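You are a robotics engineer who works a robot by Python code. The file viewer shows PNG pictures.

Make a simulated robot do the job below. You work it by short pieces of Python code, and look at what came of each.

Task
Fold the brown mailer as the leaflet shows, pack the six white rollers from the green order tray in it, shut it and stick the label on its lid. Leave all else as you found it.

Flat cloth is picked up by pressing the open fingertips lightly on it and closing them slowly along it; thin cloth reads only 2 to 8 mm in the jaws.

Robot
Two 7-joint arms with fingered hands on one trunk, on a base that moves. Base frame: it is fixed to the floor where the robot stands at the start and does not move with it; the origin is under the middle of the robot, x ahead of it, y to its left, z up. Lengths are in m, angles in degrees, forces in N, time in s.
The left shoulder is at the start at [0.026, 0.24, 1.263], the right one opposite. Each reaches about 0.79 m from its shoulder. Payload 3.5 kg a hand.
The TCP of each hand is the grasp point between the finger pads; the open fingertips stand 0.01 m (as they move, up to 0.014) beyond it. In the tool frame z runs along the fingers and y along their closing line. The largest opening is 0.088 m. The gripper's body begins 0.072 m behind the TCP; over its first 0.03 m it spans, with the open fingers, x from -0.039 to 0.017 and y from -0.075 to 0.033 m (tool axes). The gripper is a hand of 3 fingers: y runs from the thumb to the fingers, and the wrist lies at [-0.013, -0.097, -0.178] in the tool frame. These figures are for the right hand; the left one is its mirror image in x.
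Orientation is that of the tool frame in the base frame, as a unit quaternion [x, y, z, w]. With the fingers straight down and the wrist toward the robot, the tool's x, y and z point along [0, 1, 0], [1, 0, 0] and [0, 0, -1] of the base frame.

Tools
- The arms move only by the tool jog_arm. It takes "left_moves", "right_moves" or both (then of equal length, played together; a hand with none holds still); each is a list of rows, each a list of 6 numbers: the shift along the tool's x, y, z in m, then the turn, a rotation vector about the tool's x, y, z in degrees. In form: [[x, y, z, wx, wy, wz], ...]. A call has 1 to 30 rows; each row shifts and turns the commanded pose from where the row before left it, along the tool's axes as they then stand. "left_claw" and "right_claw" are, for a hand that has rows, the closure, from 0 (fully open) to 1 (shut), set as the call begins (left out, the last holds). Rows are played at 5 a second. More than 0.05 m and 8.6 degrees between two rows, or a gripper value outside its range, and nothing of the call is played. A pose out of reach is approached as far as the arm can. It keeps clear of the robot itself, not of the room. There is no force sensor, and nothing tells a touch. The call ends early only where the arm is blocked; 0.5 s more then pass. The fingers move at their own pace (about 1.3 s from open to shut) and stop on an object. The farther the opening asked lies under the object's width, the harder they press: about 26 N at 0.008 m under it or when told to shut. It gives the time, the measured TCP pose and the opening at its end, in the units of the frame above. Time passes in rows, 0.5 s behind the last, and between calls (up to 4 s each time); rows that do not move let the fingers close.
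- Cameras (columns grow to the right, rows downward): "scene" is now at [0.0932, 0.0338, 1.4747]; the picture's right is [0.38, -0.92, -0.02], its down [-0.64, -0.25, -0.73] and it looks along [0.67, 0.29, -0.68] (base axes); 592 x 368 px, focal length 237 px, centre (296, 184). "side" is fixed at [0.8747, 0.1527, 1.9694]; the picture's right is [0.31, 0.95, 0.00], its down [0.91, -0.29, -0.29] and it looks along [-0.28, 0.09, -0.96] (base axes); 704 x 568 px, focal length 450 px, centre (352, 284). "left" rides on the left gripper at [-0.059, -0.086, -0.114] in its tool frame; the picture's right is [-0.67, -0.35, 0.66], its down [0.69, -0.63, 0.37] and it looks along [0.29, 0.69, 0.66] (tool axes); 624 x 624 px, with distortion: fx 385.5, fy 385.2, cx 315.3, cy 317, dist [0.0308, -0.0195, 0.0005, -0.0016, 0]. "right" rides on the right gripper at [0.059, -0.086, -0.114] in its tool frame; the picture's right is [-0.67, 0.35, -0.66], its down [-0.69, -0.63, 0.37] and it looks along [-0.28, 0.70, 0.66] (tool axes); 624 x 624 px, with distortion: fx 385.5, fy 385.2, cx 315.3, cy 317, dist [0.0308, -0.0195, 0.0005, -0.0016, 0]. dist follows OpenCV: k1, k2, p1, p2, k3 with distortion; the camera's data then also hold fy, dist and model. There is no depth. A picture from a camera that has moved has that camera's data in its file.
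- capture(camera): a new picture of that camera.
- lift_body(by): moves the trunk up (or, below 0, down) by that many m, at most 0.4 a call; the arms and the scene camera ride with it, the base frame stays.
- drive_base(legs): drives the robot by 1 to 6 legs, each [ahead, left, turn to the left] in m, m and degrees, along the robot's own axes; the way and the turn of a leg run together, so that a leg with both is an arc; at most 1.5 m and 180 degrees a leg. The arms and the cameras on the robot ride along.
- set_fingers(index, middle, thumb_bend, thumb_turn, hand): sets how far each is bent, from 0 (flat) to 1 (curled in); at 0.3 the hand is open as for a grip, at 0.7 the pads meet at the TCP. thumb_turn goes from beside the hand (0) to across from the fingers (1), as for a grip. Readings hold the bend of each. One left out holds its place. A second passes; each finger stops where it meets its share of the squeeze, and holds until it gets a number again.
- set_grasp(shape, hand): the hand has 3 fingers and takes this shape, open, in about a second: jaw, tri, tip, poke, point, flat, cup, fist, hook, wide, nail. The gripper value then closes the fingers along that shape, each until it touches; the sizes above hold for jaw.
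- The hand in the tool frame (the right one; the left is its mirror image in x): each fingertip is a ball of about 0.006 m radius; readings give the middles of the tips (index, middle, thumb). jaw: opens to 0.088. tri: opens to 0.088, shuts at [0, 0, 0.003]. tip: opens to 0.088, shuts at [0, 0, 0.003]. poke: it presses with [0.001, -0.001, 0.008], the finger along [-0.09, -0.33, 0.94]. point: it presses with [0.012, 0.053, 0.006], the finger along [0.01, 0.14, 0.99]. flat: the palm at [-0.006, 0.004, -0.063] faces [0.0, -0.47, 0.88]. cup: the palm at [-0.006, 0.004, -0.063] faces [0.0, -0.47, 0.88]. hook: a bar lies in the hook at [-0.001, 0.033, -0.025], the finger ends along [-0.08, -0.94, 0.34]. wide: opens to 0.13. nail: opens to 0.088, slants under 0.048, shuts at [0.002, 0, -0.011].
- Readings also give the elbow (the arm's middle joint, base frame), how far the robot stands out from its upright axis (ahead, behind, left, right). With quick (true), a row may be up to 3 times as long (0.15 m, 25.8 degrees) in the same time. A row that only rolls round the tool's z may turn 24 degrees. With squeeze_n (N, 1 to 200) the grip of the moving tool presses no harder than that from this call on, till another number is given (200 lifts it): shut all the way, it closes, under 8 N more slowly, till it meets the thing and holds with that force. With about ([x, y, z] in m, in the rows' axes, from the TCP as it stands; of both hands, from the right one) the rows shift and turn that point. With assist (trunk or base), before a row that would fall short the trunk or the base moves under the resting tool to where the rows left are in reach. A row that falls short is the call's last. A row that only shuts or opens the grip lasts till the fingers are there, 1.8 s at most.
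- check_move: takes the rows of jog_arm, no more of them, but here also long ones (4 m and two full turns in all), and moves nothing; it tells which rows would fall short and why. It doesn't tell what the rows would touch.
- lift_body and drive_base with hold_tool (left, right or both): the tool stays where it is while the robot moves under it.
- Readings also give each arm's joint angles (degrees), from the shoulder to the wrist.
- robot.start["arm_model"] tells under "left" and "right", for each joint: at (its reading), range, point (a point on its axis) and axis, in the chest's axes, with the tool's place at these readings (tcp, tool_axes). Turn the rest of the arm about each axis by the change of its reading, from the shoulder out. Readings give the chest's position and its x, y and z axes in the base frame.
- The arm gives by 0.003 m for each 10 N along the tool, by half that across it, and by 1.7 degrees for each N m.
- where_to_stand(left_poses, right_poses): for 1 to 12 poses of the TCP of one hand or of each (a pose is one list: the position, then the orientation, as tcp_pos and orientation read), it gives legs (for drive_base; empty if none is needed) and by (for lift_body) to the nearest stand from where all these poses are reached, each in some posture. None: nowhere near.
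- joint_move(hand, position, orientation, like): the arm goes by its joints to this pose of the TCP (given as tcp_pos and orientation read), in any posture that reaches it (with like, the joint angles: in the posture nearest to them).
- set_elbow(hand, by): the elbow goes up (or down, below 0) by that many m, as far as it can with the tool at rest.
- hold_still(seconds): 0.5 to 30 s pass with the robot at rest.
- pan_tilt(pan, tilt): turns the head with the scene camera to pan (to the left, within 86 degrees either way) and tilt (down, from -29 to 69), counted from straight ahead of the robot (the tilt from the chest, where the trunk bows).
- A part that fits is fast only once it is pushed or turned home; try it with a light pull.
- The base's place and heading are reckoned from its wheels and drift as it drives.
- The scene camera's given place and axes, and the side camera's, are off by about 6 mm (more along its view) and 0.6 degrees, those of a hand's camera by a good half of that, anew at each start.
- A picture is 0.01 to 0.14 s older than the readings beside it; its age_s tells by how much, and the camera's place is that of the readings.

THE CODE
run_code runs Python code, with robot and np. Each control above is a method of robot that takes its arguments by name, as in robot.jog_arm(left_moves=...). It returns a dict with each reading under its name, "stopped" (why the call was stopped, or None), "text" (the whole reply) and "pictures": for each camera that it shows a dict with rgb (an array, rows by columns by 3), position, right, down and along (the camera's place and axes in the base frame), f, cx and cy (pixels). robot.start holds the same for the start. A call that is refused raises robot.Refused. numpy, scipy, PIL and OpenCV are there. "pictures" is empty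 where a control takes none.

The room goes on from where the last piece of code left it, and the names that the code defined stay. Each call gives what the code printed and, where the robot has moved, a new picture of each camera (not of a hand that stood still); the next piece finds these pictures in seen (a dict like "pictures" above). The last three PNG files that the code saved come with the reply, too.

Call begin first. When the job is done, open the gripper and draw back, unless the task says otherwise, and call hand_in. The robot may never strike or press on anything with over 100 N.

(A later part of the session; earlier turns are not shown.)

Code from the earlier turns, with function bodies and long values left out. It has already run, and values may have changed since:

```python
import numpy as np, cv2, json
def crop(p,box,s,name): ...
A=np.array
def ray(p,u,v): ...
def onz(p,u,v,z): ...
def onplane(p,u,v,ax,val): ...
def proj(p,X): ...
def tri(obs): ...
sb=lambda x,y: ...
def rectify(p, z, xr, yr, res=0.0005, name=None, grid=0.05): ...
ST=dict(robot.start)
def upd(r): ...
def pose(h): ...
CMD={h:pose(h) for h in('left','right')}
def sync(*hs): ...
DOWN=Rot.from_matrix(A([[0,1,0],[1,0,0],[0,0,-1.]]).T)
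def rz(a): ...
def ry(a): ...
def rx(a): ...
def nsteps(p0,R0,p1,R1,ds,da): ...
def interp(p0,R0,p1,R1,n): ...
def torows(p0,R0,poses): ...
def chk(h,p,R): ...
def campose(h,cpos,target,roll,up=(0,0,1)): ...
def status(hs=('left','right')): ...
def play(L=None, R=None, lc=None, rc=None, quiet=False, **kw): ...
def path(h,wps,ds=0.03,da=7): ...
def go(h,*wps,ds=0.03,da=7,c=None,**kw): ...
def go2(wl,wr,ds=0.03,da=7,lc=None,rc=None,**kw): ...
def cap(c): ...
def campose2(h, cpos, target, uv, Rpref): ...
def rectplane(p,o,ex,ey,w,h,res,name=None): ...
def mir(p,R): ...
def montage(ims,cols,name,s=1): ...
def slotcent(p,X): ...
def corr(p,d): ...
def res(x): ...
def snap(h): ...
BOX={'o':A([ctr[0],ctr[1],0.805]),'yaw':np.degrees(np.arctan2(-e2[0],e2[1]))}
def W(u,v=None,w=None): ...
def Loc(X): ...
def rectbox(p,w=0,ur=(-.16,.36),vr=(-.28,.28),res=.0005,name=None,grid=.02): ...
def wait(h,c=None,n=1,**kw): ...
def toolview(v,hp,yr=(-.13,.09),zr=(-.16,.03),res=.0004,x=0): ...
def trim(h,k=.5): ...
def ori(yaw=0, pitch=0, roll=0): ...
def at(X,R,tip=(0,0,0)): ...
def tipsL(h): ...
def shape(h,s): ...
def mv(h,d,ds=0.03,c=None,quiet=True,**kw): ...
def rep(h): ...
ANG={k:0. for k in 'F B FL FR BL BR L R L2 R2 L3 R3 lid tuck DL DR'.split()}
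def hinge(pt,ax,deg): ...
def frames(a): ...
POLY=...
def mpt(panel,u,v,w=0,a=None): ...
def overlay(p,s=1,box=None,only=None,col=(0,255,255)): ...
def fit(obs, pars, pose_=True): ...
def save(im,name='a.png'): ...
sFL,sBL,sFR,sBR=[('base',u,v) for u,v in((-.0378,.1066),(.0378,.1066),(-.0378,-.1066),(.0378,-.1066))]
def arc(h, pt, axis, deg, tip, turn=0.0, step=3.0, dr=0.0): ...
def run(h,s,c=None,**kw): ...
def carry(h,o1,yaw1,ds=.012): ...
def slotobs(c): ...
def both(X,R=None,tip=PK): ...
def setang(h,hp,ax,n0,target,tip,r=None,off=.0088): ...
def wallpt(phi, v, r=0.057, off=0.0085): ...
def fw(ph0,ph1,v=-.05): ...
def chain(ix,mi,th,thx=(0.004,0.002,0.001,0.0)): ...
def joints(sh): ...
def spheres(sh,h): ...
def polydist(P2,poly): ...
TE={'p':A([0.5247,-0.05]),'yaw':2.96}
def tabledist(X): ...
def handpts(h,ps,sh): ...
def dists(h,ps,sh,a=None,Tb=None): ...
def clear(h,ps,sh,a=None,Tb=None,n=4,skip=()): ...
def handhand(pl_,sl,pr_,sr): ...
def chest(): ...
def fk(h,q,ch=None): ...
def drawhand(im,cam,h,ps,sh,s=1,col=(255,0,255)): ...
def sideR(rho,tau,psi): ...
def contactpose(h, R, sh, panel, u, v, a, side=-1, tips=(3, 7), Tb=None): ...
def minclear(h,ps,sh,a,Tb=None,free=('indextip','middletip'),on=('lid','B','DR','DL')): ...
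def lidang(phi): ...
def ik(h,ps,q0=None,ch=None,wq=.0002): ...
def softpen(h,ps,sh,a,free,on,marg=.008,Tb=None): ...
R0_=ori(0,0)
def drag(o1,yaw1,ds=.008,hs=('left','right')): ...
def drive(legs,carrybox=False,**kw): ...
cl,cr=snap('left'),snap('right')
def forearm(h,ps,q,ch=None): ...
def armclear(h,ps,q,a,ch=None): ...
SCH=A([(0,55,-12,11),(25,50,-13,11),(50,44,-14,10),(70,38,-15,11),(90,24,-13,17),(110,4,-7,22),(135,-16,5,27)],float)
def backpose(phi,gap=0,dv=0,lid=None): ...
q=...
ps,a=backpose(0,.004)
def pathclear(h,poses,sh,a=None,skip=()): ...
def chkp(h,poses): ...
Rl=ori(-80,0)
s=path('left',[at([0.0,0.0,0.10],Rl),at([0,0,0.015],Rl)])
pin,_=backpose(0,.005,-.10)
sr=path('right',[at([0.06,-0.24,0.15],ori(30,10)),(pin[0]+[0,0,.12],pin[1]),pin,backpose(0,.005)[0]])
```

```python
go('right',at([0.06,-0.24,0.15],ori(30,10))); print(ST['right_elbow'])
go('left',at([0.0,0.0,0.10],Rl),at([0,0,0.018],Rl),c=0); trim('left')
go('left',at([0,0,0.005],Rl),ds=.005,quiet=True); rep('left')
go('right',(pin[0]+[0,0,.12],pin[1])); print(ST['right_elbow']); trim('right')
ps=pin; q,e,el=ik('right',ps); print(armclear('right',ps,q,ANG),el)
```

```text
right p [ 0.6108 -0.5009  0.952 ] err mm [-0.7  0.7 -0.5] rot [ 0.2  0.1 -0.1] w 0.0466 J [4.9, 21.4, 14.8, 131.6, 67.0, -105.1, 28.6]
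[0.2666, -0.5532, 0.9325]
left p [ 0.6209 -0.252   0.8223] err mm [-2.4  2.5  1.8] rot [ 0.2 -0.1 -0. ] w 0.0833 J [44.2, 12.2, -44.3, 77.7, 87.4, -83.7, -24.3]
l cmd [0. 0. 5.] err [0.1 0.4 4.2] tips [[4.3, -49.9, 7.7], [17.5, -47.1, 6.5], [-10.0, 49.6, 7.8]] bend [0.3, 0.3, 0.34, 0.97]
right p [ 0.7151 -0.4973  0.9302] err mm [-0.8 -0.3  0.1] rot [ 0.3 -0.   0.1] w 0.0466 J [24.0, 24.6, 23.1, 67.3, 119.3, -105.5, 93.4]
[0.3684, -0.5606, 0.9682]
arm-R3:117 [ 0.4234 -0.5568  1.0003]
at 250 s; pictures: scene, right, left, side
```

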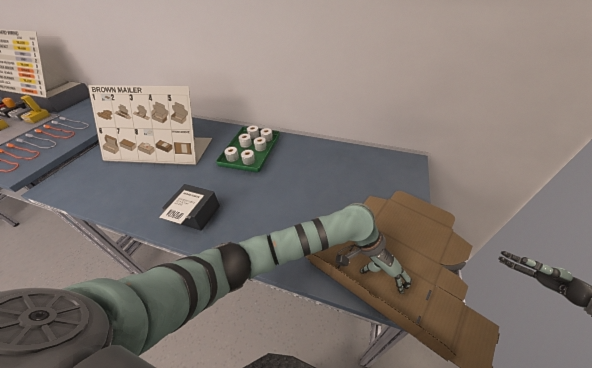

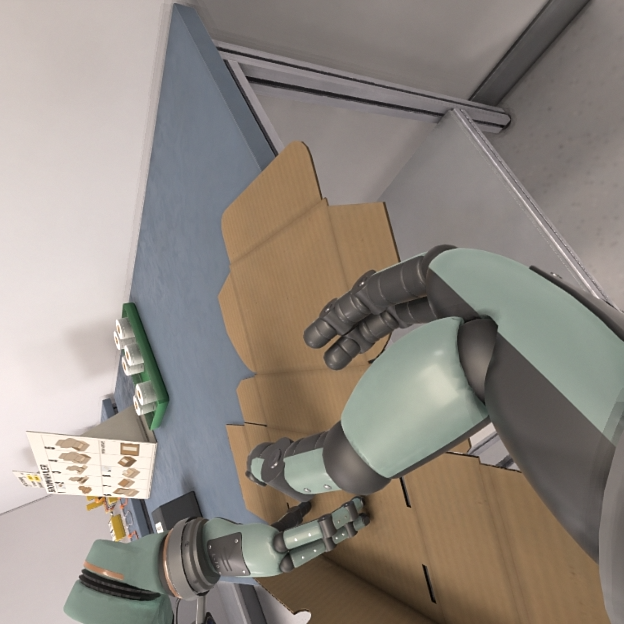

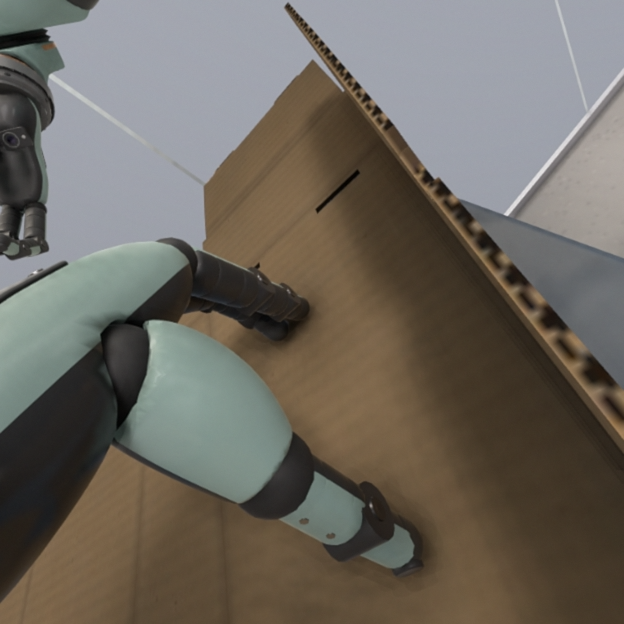

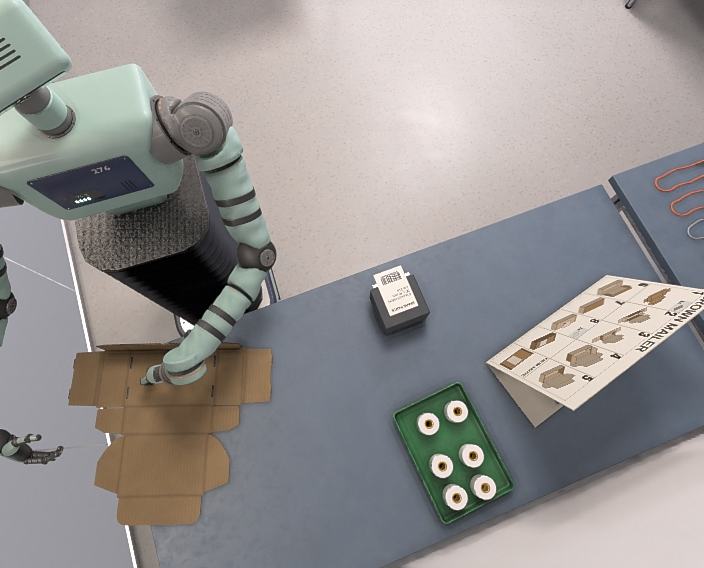

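```python
go('right',pin,ds=.02); trim('right'); a=snap('right')
go('right',backpose(0,.005)[0],ds=.015); rep('right'); b=snap('right'); print(ST['right_elbow'])
montage([overlay(a),overlay(b)],2,'a.png')
```

```text
right p [ 0.7166 -0.4972  0.8104] err mm [ 0.7 -0.2  0.3] rot [ 0.  -0.2  0.2] w 0.0466 J [36.4, 25.4, 26.4, 22.2, 113.0, -101.0, 57.7]
right p [ 0.7458 -0.401   0.81  ] err mm [ 1.1  0.3 -0.1] rot [-0.1  0.1 -0.3] w 0.0466 J [33.3, 14.2, 21.6, 38.3, 105.6, -89.0, 63.1]
r cmd [ 158.6 -105.6    7.6] err [ 0.9  0.6 -0.1] tips [[178.7, -93.6, -13.1], [167.8, -94.3, -20.2], [141.9, -110.8, 33.0]] bend [0.48, 0.48, 0.5, 1.0]
[0.413, -0.5032, 0.9732]
at 254 s; pictures: scene, right, side, a.png
```

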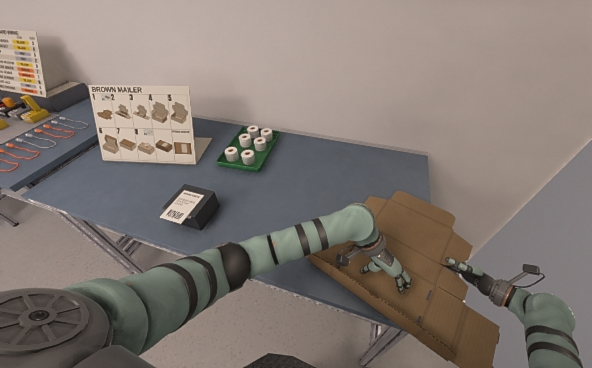

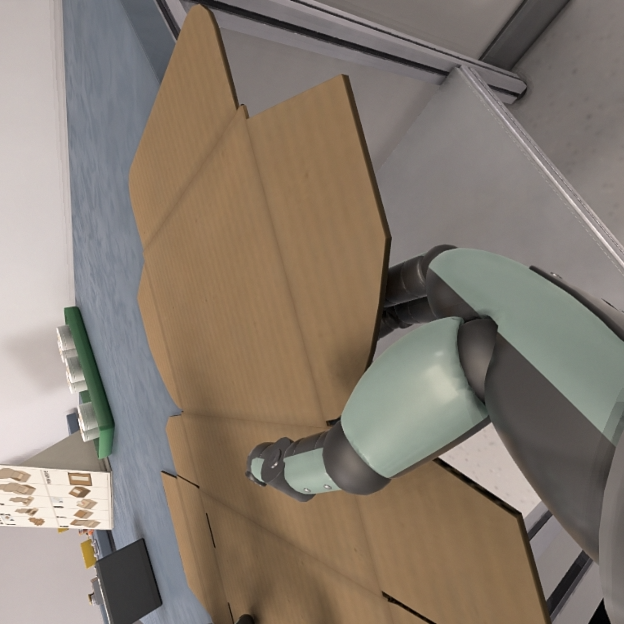

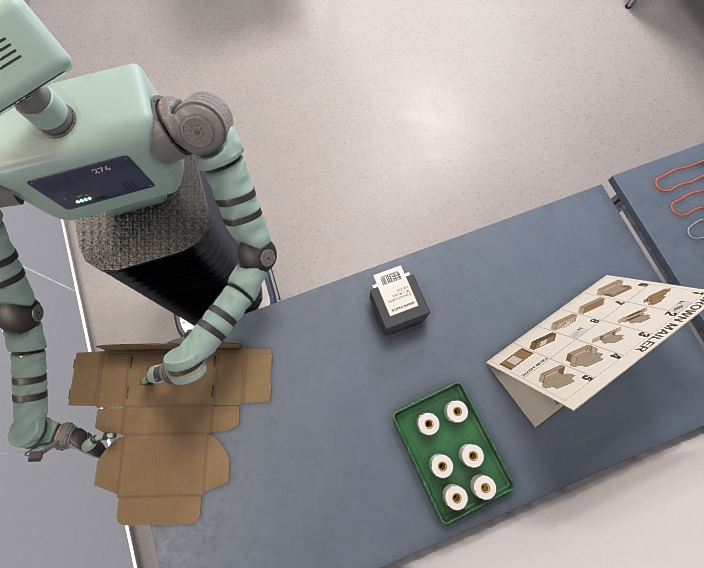

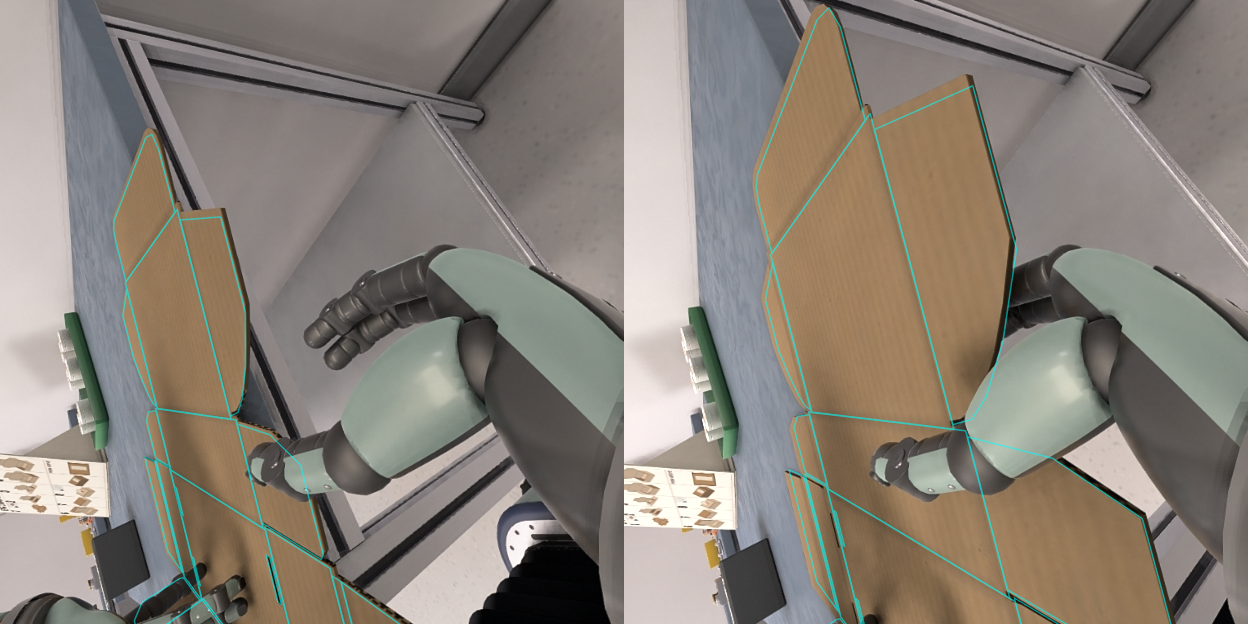

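```python
for phi in(70,80,88):
    ps,a=backpose(phi); print(phi,clear('left',CMD['left'],0,a,n=3,skip=['indextip','middletip','thumbtip',('index','base'),('middle','base'),('thumb','base')]),handhand(CMD['left'],0,ps,.45))
def backrun(p0,p1,step=3,**kw): return run('right',[backpose(p,**kw)[0] for p in np.linspace(p0,p1,int(np.ceil(abs(p1-p0)/step))+1)],quiet=True)
ims=[]
for p0,p1 in((0,45),(45,80)):
    backrun(p0,p1); rep('right'); rep('left'); ANG.update(B=p1,lid=lidang(p1)); ims+=[overlay(snap('right')),overlay(snap('side'),2.4,(40,280,300,540))]
montage(ims,2,'a.png')
```

```text
70 thumb-table:7 index-table:10 middle-table:12 middle/middletip:96
80 thumb-table:7 index-table:10 middle-table:12 middle/middletip:86
88 thumb-table:7 index-table:10 middle-table:12 middle/middletip:78
r cmd [ 127.2 -106.2   90.8] err [ 0.5  0.3 -1.6] tips [[150.0, -94.3, 72.9], [140.7, -94.3, 62.2], [106.1, -112.2, 111.3]] bend [0.49, 0.47, 0.48, 1.0]
l cmd [0. 0. 5.] err [ 0.3 -0.6  4.8] tips [[4.3, -51.0, 8.5], [18.2, -49.1, 6.5], [-7.7, 49.5, 8.5]] bend [0.3, 0.29, 0.29, 0.97]
r cmd [  70.4 -107.4  115.5] err [ 1.7 -0.2  0.6] tips [[98.2, -95.2, 106.3], [89.8, -95.0, 95.1], [46.0, -115.2, 132.1]] bend [0.48, 0.49, 0.48, 1.0]
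l cmd [0. 0. 5.] err [ 0.4 -0.7  4.6] tips [[4.4, -51.1, 8.2], [17.7, -48.9, 7.4], [-7.6, 49.3, 8.4]] bend [0.3, 0.3, 0.29, 0.97]
at 261 s; pictures: scene, right, left, side, a.png
```

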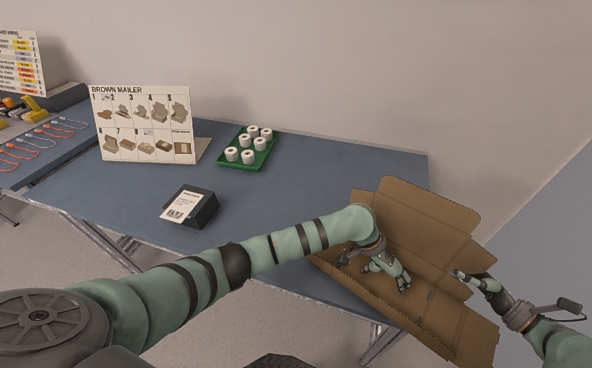

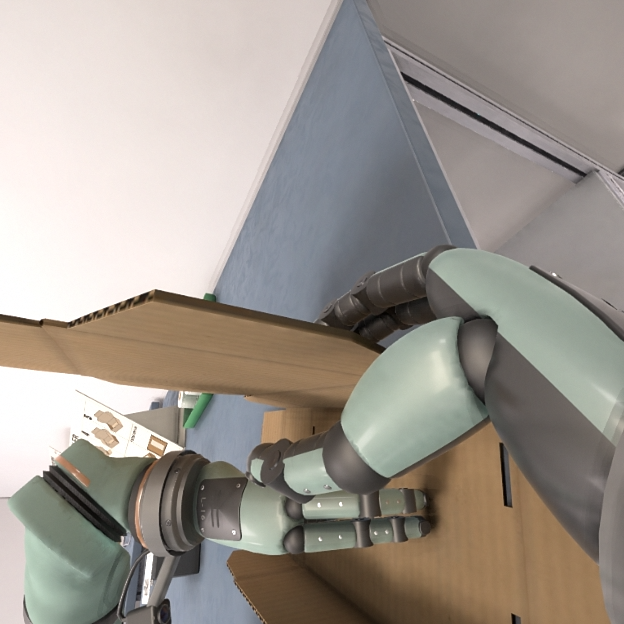

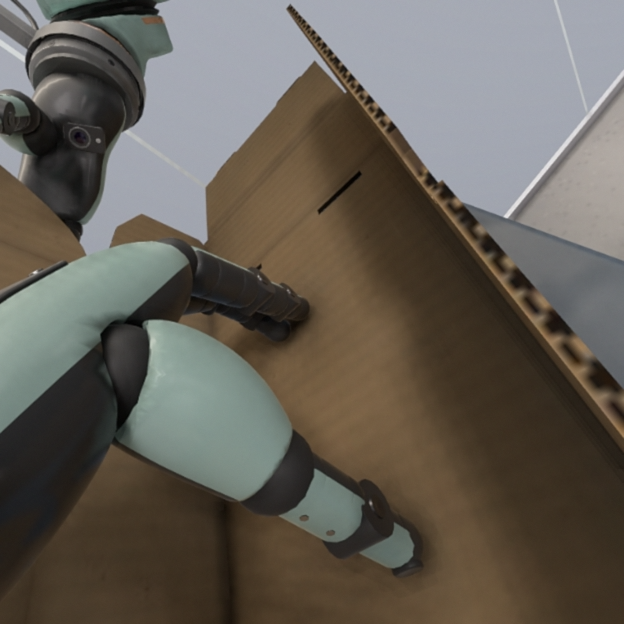

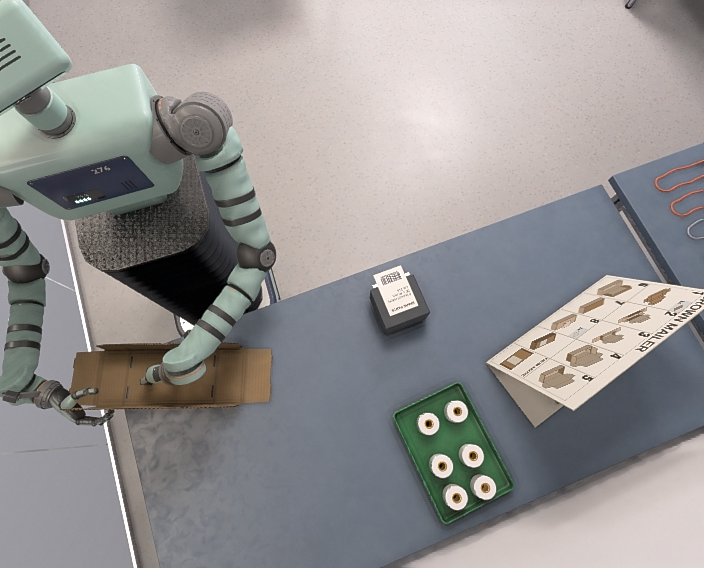

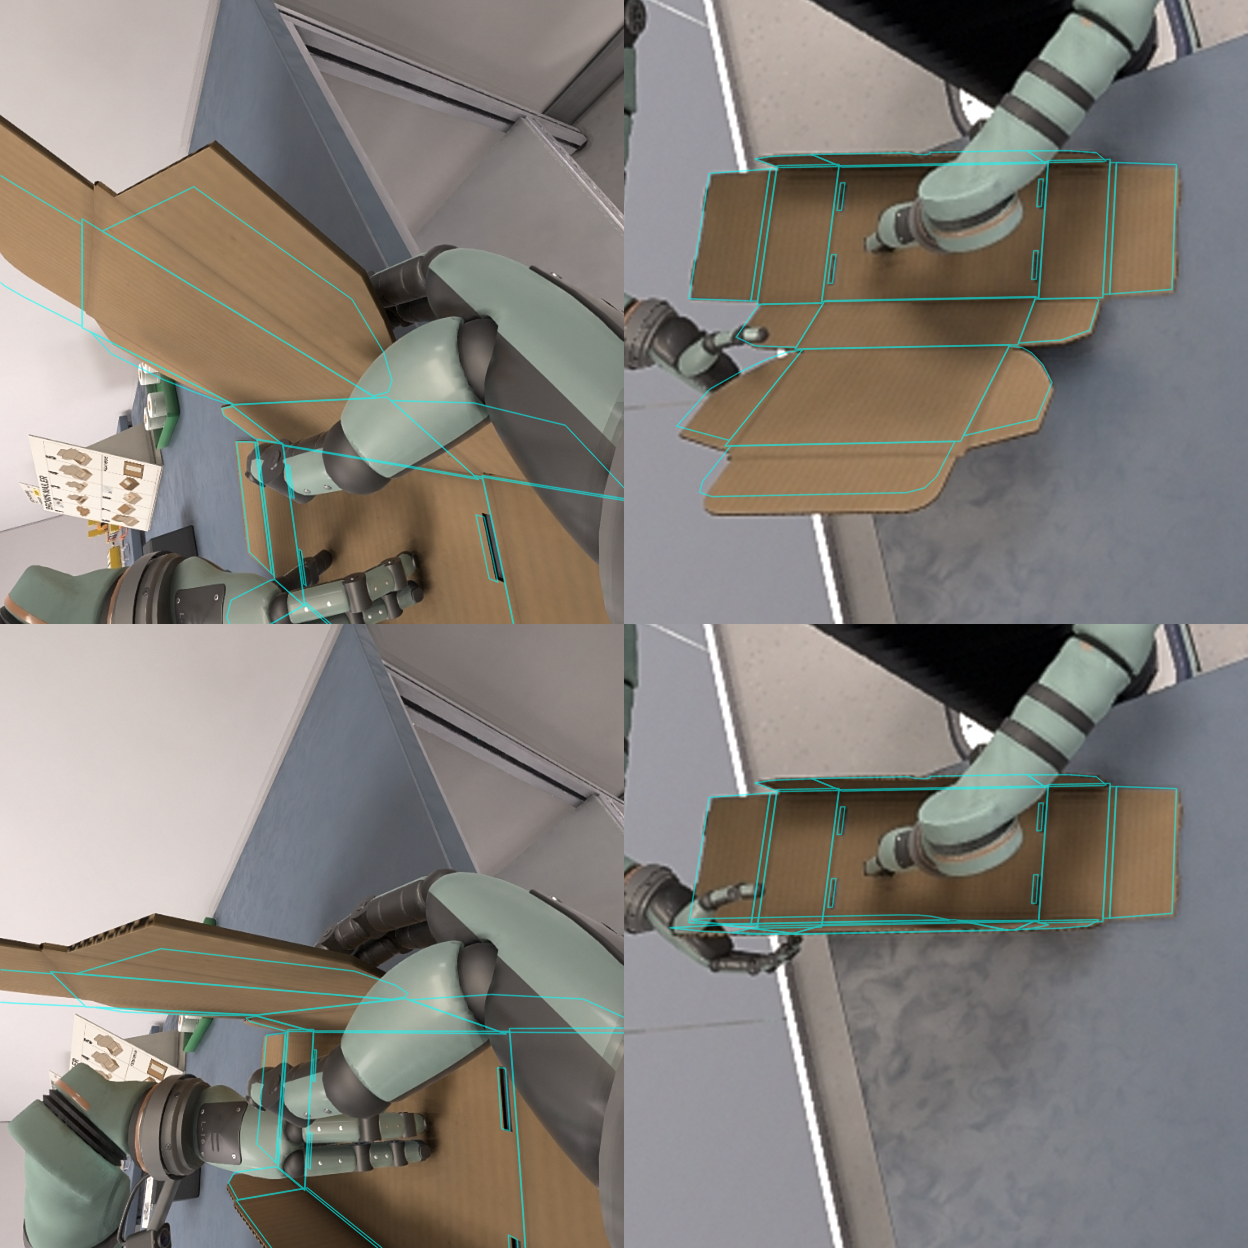

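```python
backrun(80,92); rep('right')
backrun(92,52); rep('right')
cr=snap('right'); sd=snap('side'); ANG.update(B=52,lid=-2)
montage([overlay(cr),overlay(sd,2.4,(40,280,300,540))],2,'a.png')
def blockpose(tilt,v,w,gap=0):
    best=None
    for yw in np.arange(-100,-80,.5):
        R=rz(BOX['yaw']+yw+90)*ry(-tilt)*rz(-90)*DOWN; J=joints(0)*[-1,1,1]; d=rz(-BOX['yaw']).apply(R.apply(J[[3,7,11]]))
        e=abs(d[:2,0].max()-d[2,0])
        if best is None or e<best[0]: best=(e,R,d)
    e,R,d=best; return W(A([-.0735-.0065-gap-d[2,0],v,w-d[:,2].min()])),R
ps131,a131=backpose(133,lid=12)
for tilt in(35,45,55):
    bp=blockpose(tilt,-.04,.02); q,e,el=ik('left',bp); print(tilt,clear('left',bp,0,a131,n=7),handhand(bp,0,ps131,.45),q.round(),round(e,3),el.round(2),fk('left',q)[2][5].round(3))
print(clear('right',ps131,.45,a131,n=9))
```

```text
r cmd [  47.1 -108.2  114.1] err [-0.1 -0.5  0.3] tips [[74.0, -95.5, 108.8], [68.1, -94.9, 95.4], [19.0, -117.1, 126.2]] bend [0.48, 0.48, 0.48, 1.0]
r cmd [ 117.7 -106.2   98.5] err [-0.6 -1.1  0.5] tips [[140.8, -95.8, 83.5], [130.5, -94.8, 72.6], [94.8, -113.8, 120.3]] bend [0.48, 0.48, 0.48, 1.0]
35 wrist-tuck:-18 thumbtip-F:1 middletip-F:1 thumb-F:4 middle-F:8 indextip-F:12 middletip-FR:15 middle/thumbtip:43 [ 22.  18. -53. 110.  53. -65. -44.] 0.0 [0.34 0.1  0.94] [ 0.481 -0.144  0.979]
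45 middletip-F:1 thumbtip-F:1 thumb-F:5 wrist-tuck:8 middle-F:10 indextip-F:11 middletip-FR:15 middle/thumbtip:44 [ 17.  19. -54. 112.  41. -54. -52.] 0.0 [0.32 0.11 0.93] [ 0.457 -0.136  0.961]
55 middletip-F:1 thumbtip-F:1 thumb-F:6 indextip-F:9 middle-F:11 middletip-FR:15 index-F:18 middletip/thumbtip:44 [ 11.  19. -54. 111.  32. -42. -62.] 0.0 [0.29 0.12 0.92] [ 0.436 -0.129  0.939]
middletip-lid:-0 middletip-DR:4 thenar-DR:7 indextip-lid:8 middle-lid:8 middle-DR:8 thumb-DR:9 indextip-DR:10 thumb-FR:15
at 266 s; pictures: scene, right, side, a.png
```

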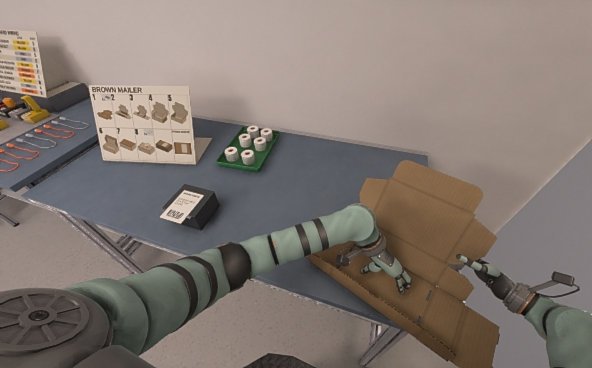

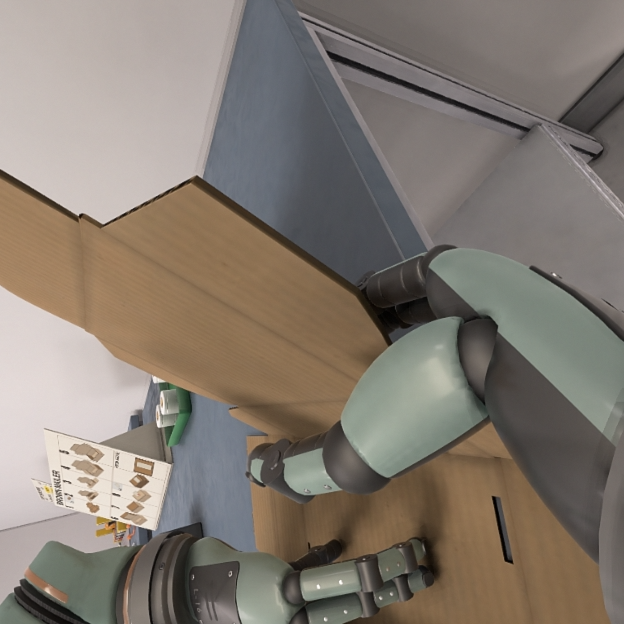

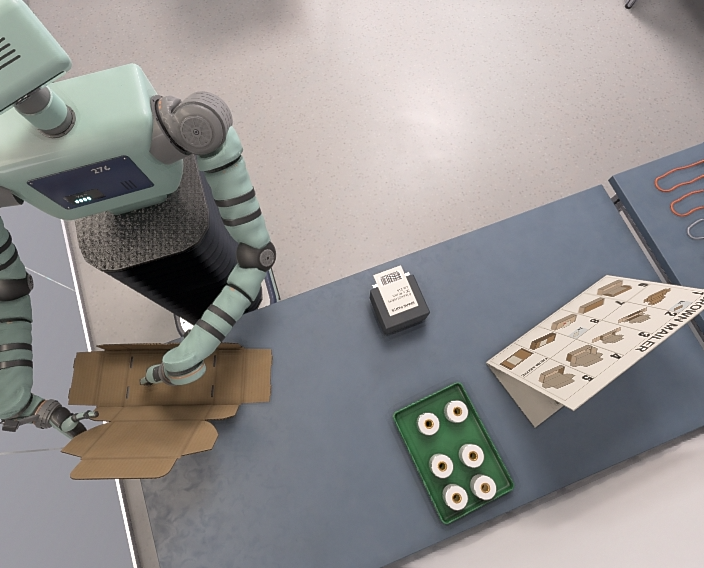

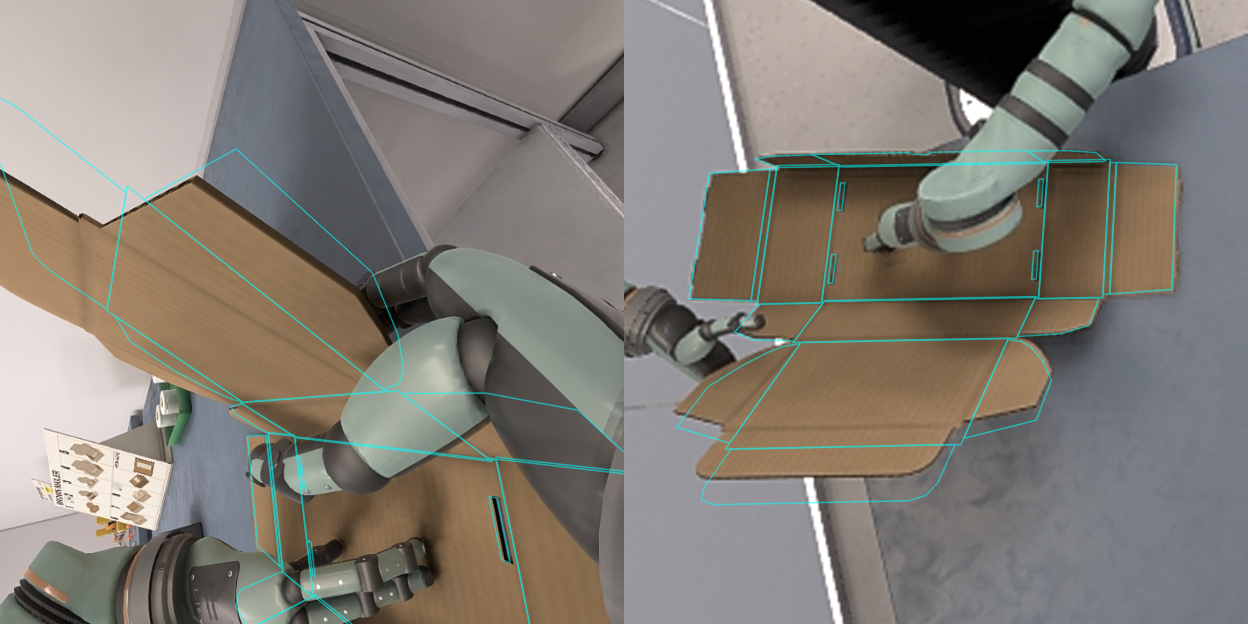

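```python
ANG.update(B=54,lid=4)
bp=blockpose(55,-.04,.02); bq=blockpose(55,-.04,.02,.02)
s=path('left',[at([0,0,.105],Rl),at([-.08,-.02,.11],Rl),(bq[0]+[0,0,.05],bq[1]),bq,bp]); print(pathclear('left',s[2:-1],0)); t=chkp('left',s); print(t)
if t.startswith('every'):
    go('left',at([0,0,.105],Rl),at([-.08,-.02,.11],Rl),(bq[0]+[0,0,.05],bq[1]),bq); trim('left'); go('left',bp,ds=.006); rep('left')
    save(overlay(snap('side'),3,(40,260,300,500)))
```

```text
middletip-F:20 at 14/16
every row is in reach
left p [ 0.5119 -0.2623  0.8276] err mm [0.  0.4 0.7] rot [-0.2  0.3  0.1] w 0.0878 J [15.6, 25.8, -62.2, 115.4, 20.7, -39.7, -44.2]
left p [ 0.5326 -0.2681  0.8262] err mm [ 1.6  0.4 -0.7] rot [ 0.1 -0.1  0.2] w 0.0878 J [18.9, 24.5, -62.0, 112.1, 22.2, -38.9, -44.3]
l cmd [-84.3 -40.   24.4] err [ 1.4  0.8 -0.7] tips [[-87.3, -89.3, 18.6], [-79.1, -89.5, 28.7], [-78.7, 11.3, 24.1]] bend [0.3, 0.3, 0.29, 0.97]
at 271 s; pictures: scene, left, side, a.png
```

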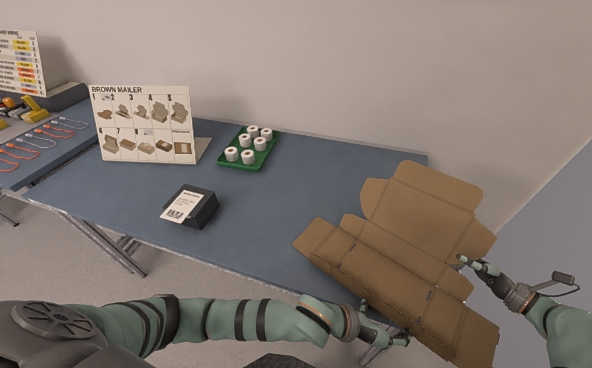

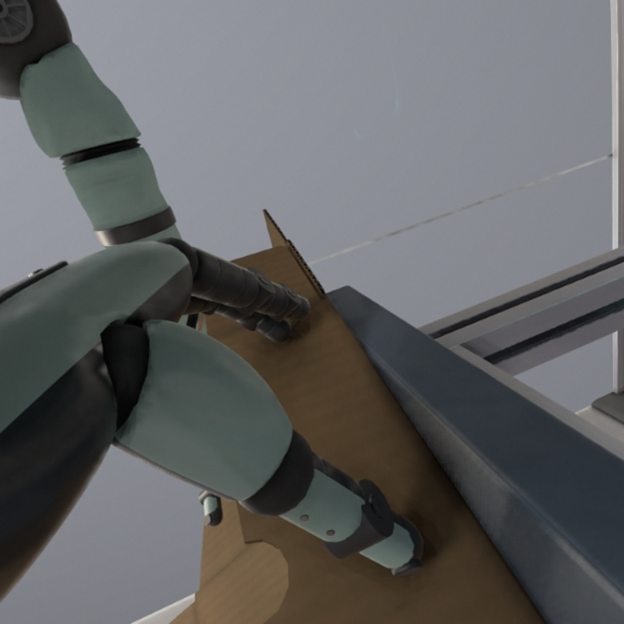

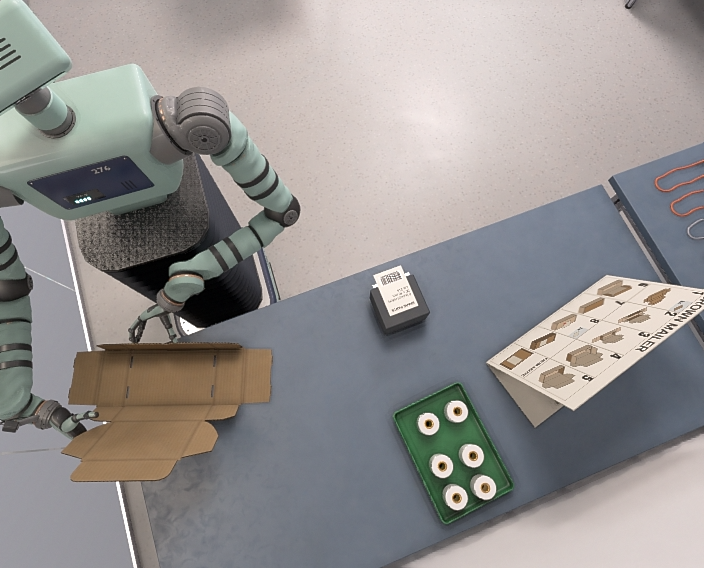

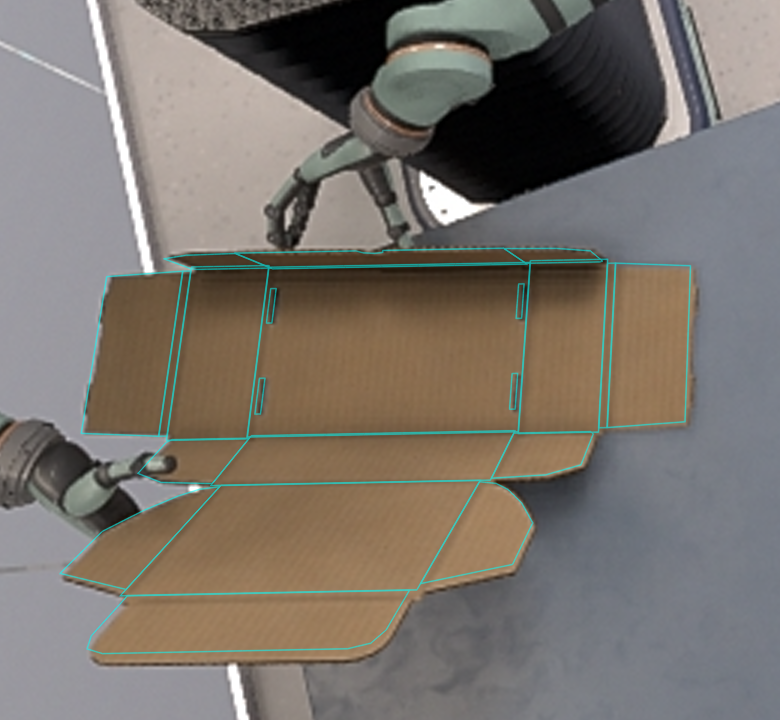

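```python
go('left',blockpose(55,-.04,.02,.004),blockpose(55,-.053,.02,.004),blockpose(55,-.053,.02,0),ds=.01,quiet=True)
ims=[]
for p0,p1 in((52,95),(95,115)):
    backrun(p0,p1); rep('right'); ANG.update(B=p1,lid=lidang(p1)-3); ims+=[overlay(snap('right')),overlay(snap('side'),2.4,(20,260,280,520))]
montage(ims,2,'a.png')
```

```text
r cmd [  41.  -108.2  112.7] err [-0.  -0.2  0.5] tips [[68.3, -95.3, 109.0], [63.2, -93.9, 94.9], [12.4, -116.8, 123.5]] bend [0.48, 0.48, 0.48, 1.0]
r cmd [   3.8 -109.2   95.4] err [ 0.3  0.7 -0.5] tips [[30.6, -94.3, 100.3], [29.9, -93.3, 86.5], [-25.9, -118.0, 94.7]] bend [0.48, 0.48, 0.48, 1.0]
at 278 s; pictures: scene, right, left, side, a.png
```

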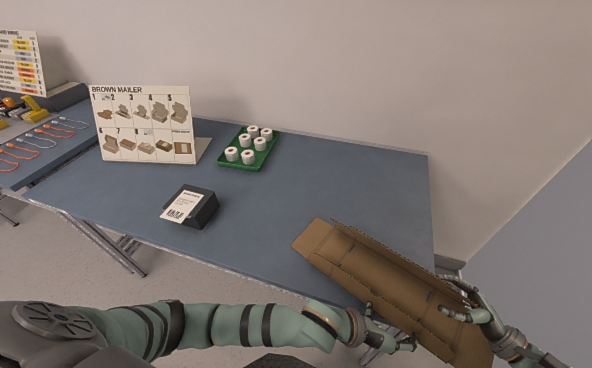

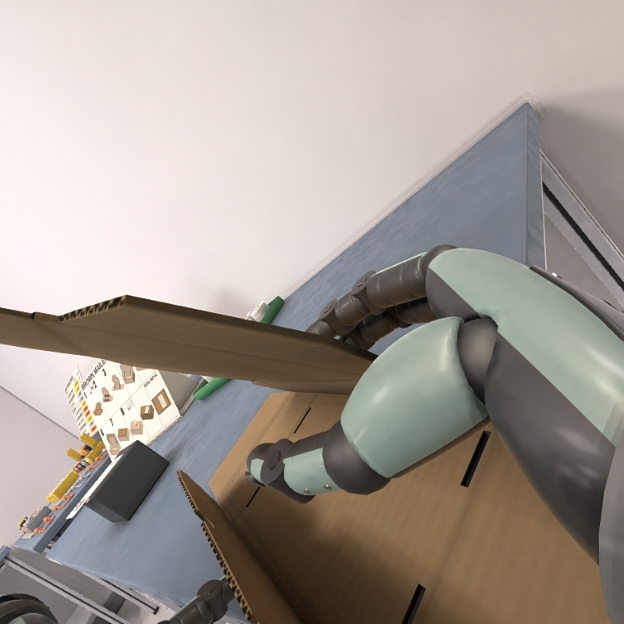

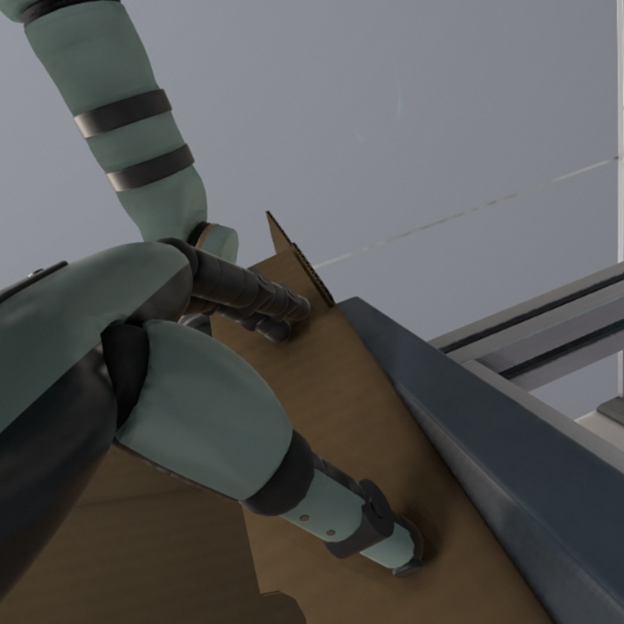

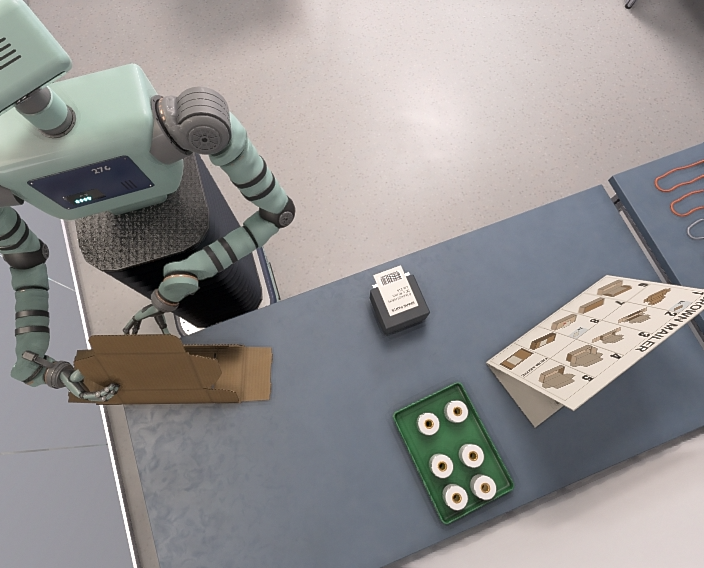

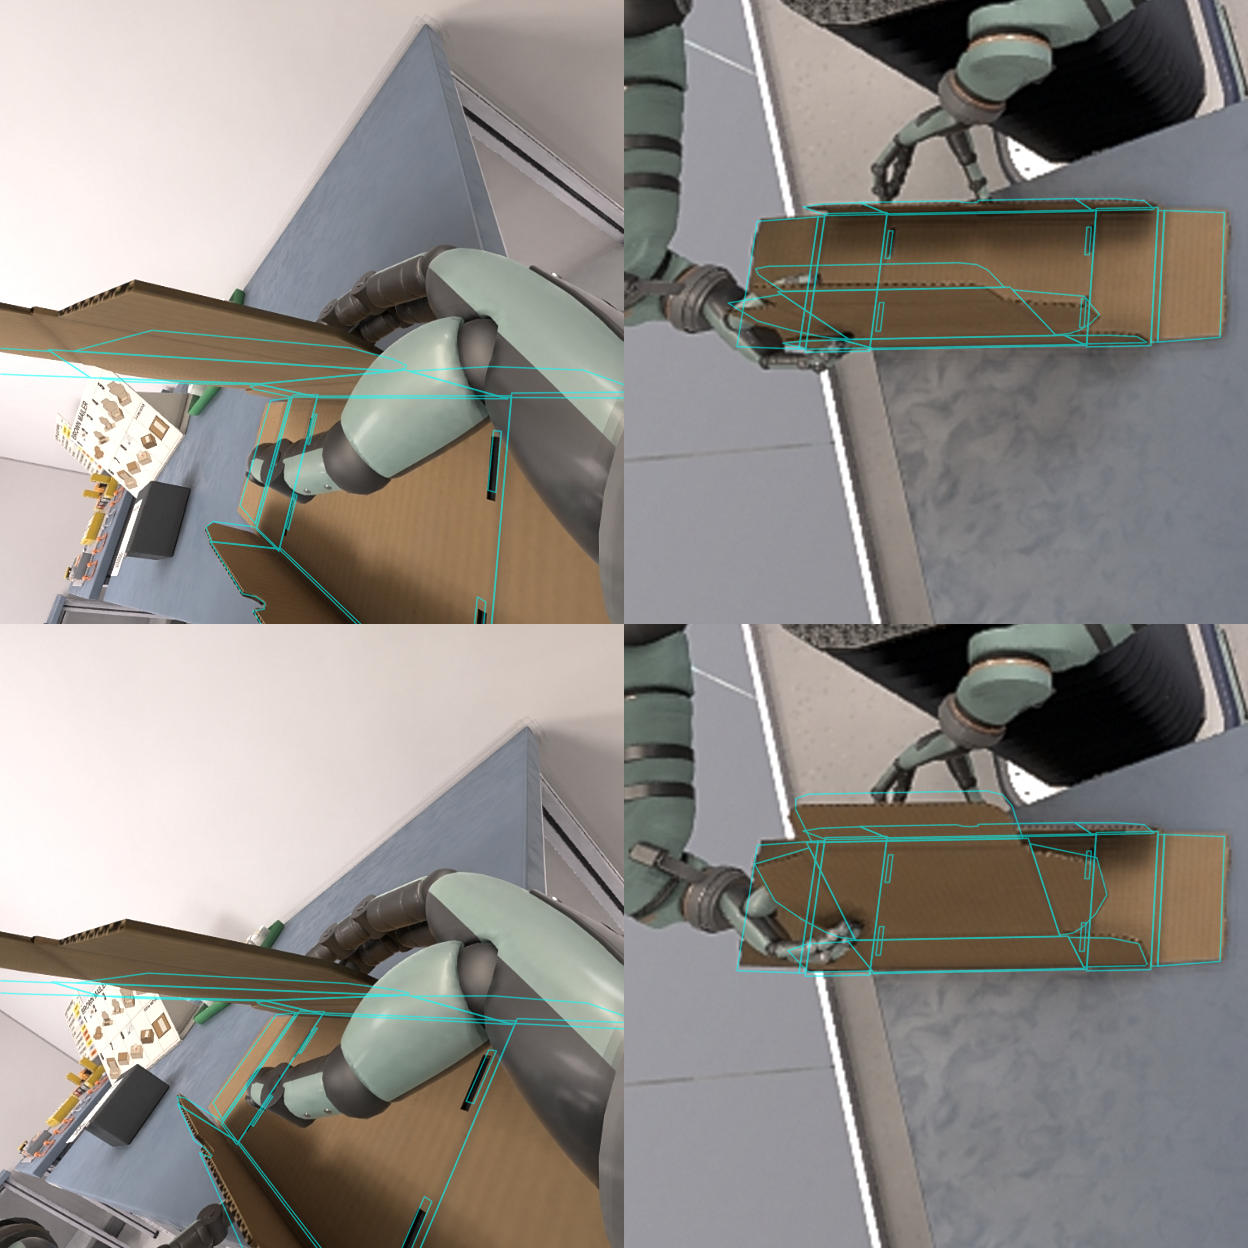

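```python
backrun(115,132); rep('right'); ANG.update(B=130,lid=10); ims=[overlay(snap('right')),overlay(snap('side'),2.4,(20,260,280,520))]
backrun(132,74,lid=5); rep('right'); ANG.update(B=88,lid=0); cr=snap('right'); sd=snap('side'); ims+=[overlay(cr),overlay(sd,2.4,(20,260,280,520))]
montage(ims,2,'a.png')
```

```text
r cmd [ -21.2 -110.7   72.5] err [1.2 0.  0. ] tips [[3.3, -94.9, 84.4], [7.5, -93.2, 70.4], [-48.2, -122.0, 64.5]] bend [0.48, 0.47, 0.48, 1.0]
r cmd [  84.6 -107.   112.7] err [ 0.4 -0.8  0.2] tips [[110.5, -95.8, 101.1], [101.8, -93.9, 90.1], [60.1, -114.9, 130.8]] bend [0.48, 0.48, 0.48, 1.0]
at 284 s; pictures: scene, right, side, a.png
```

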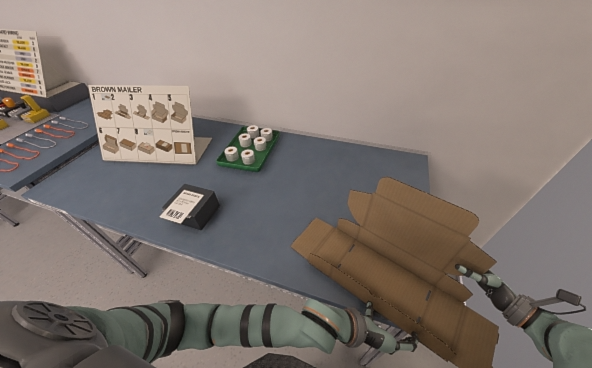

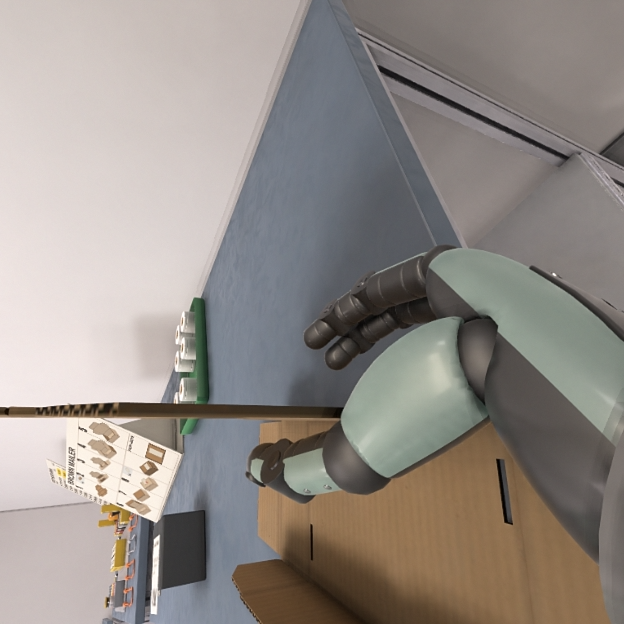

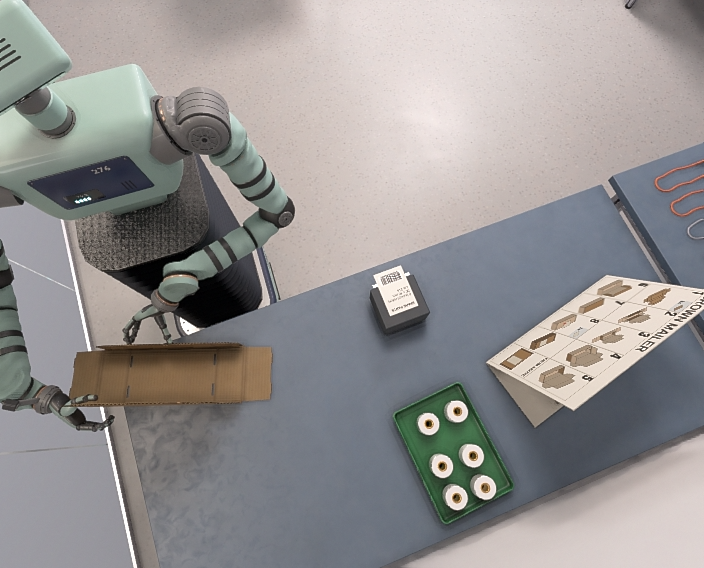

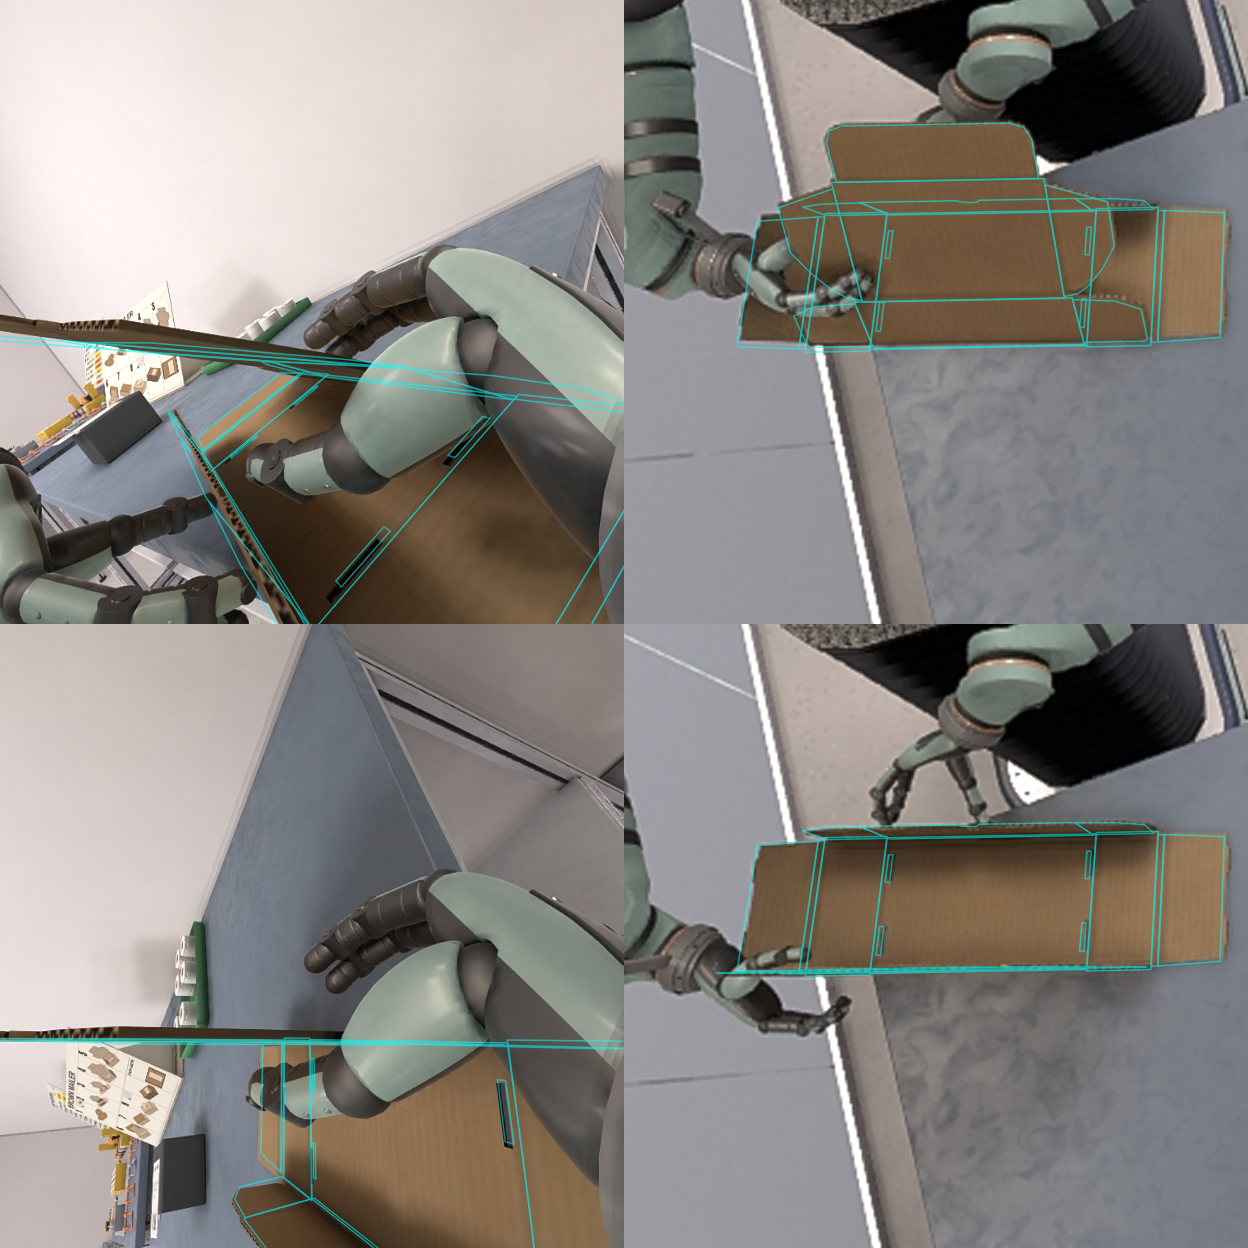

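```python
R0_=ori(0,0)
out=(CMD['right'][0]+rz(BOX['yaw']).apply([0,-.10,0]),CMD['right'][1])
wr=[out,at([0.0,-0.25,0.16],ori(40,15)),at([-.09,-.13,.13],R0_)]
s=path('right',wr); print(pathclear('right',s,.45),chkp('right',s))
wl=[blockpose(55,-.053,.02,.025),(bq[0]+[0,0,.07],bq[1]),at([-.09,.05,.12],ori(-30,10)),at([-.09,.12,.13],R0_)]
s=path('left',wl); print(pathclear('left',s[1:],0),chkp('left',s))
go('left',*wl,c=.45); go('right',*wr); trim('left'); trim('right')
cl,cr=snap('left'),snap('right')
montage([overlay(cl,1.2),overlay(cr,1.2)],2,'a.png')
```

```text
thumb-DR:7 at 0/28 right hand would fall short: row 22, 23, 24, 25, 26, 27, 28 (row 22: joint 4 at its end (1 is at the shoulder); short by 0.004 m and 1.0 degrees; the last pose is in reach with the trunk moved by 0.05 m; with assist the robot looks for a place from which the rows are in reach)
thumbtip-F:22 at 1/20 every row is in reach
left p [ 0.5717 -0.1137  0.9333] err mm [-0.  -0.1  0.8] rot [ 0.1 -0.1  0.1] w 0.0484 J [17.4, 11.8, -28.5, 132.9, 50.4, -128.2, 68.3]
right p [ 0.5466 -0.4777  0.9601] err mm [  47.  -124.7   27.6] rot [  0.6 -13.7  35.3] w 0.0483 J [-11.9, 44.8, 7.3, 143.8, 64.0, -78.8, 35.6]
at 294 s; pictures: scene, right, left, side, a.png
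```

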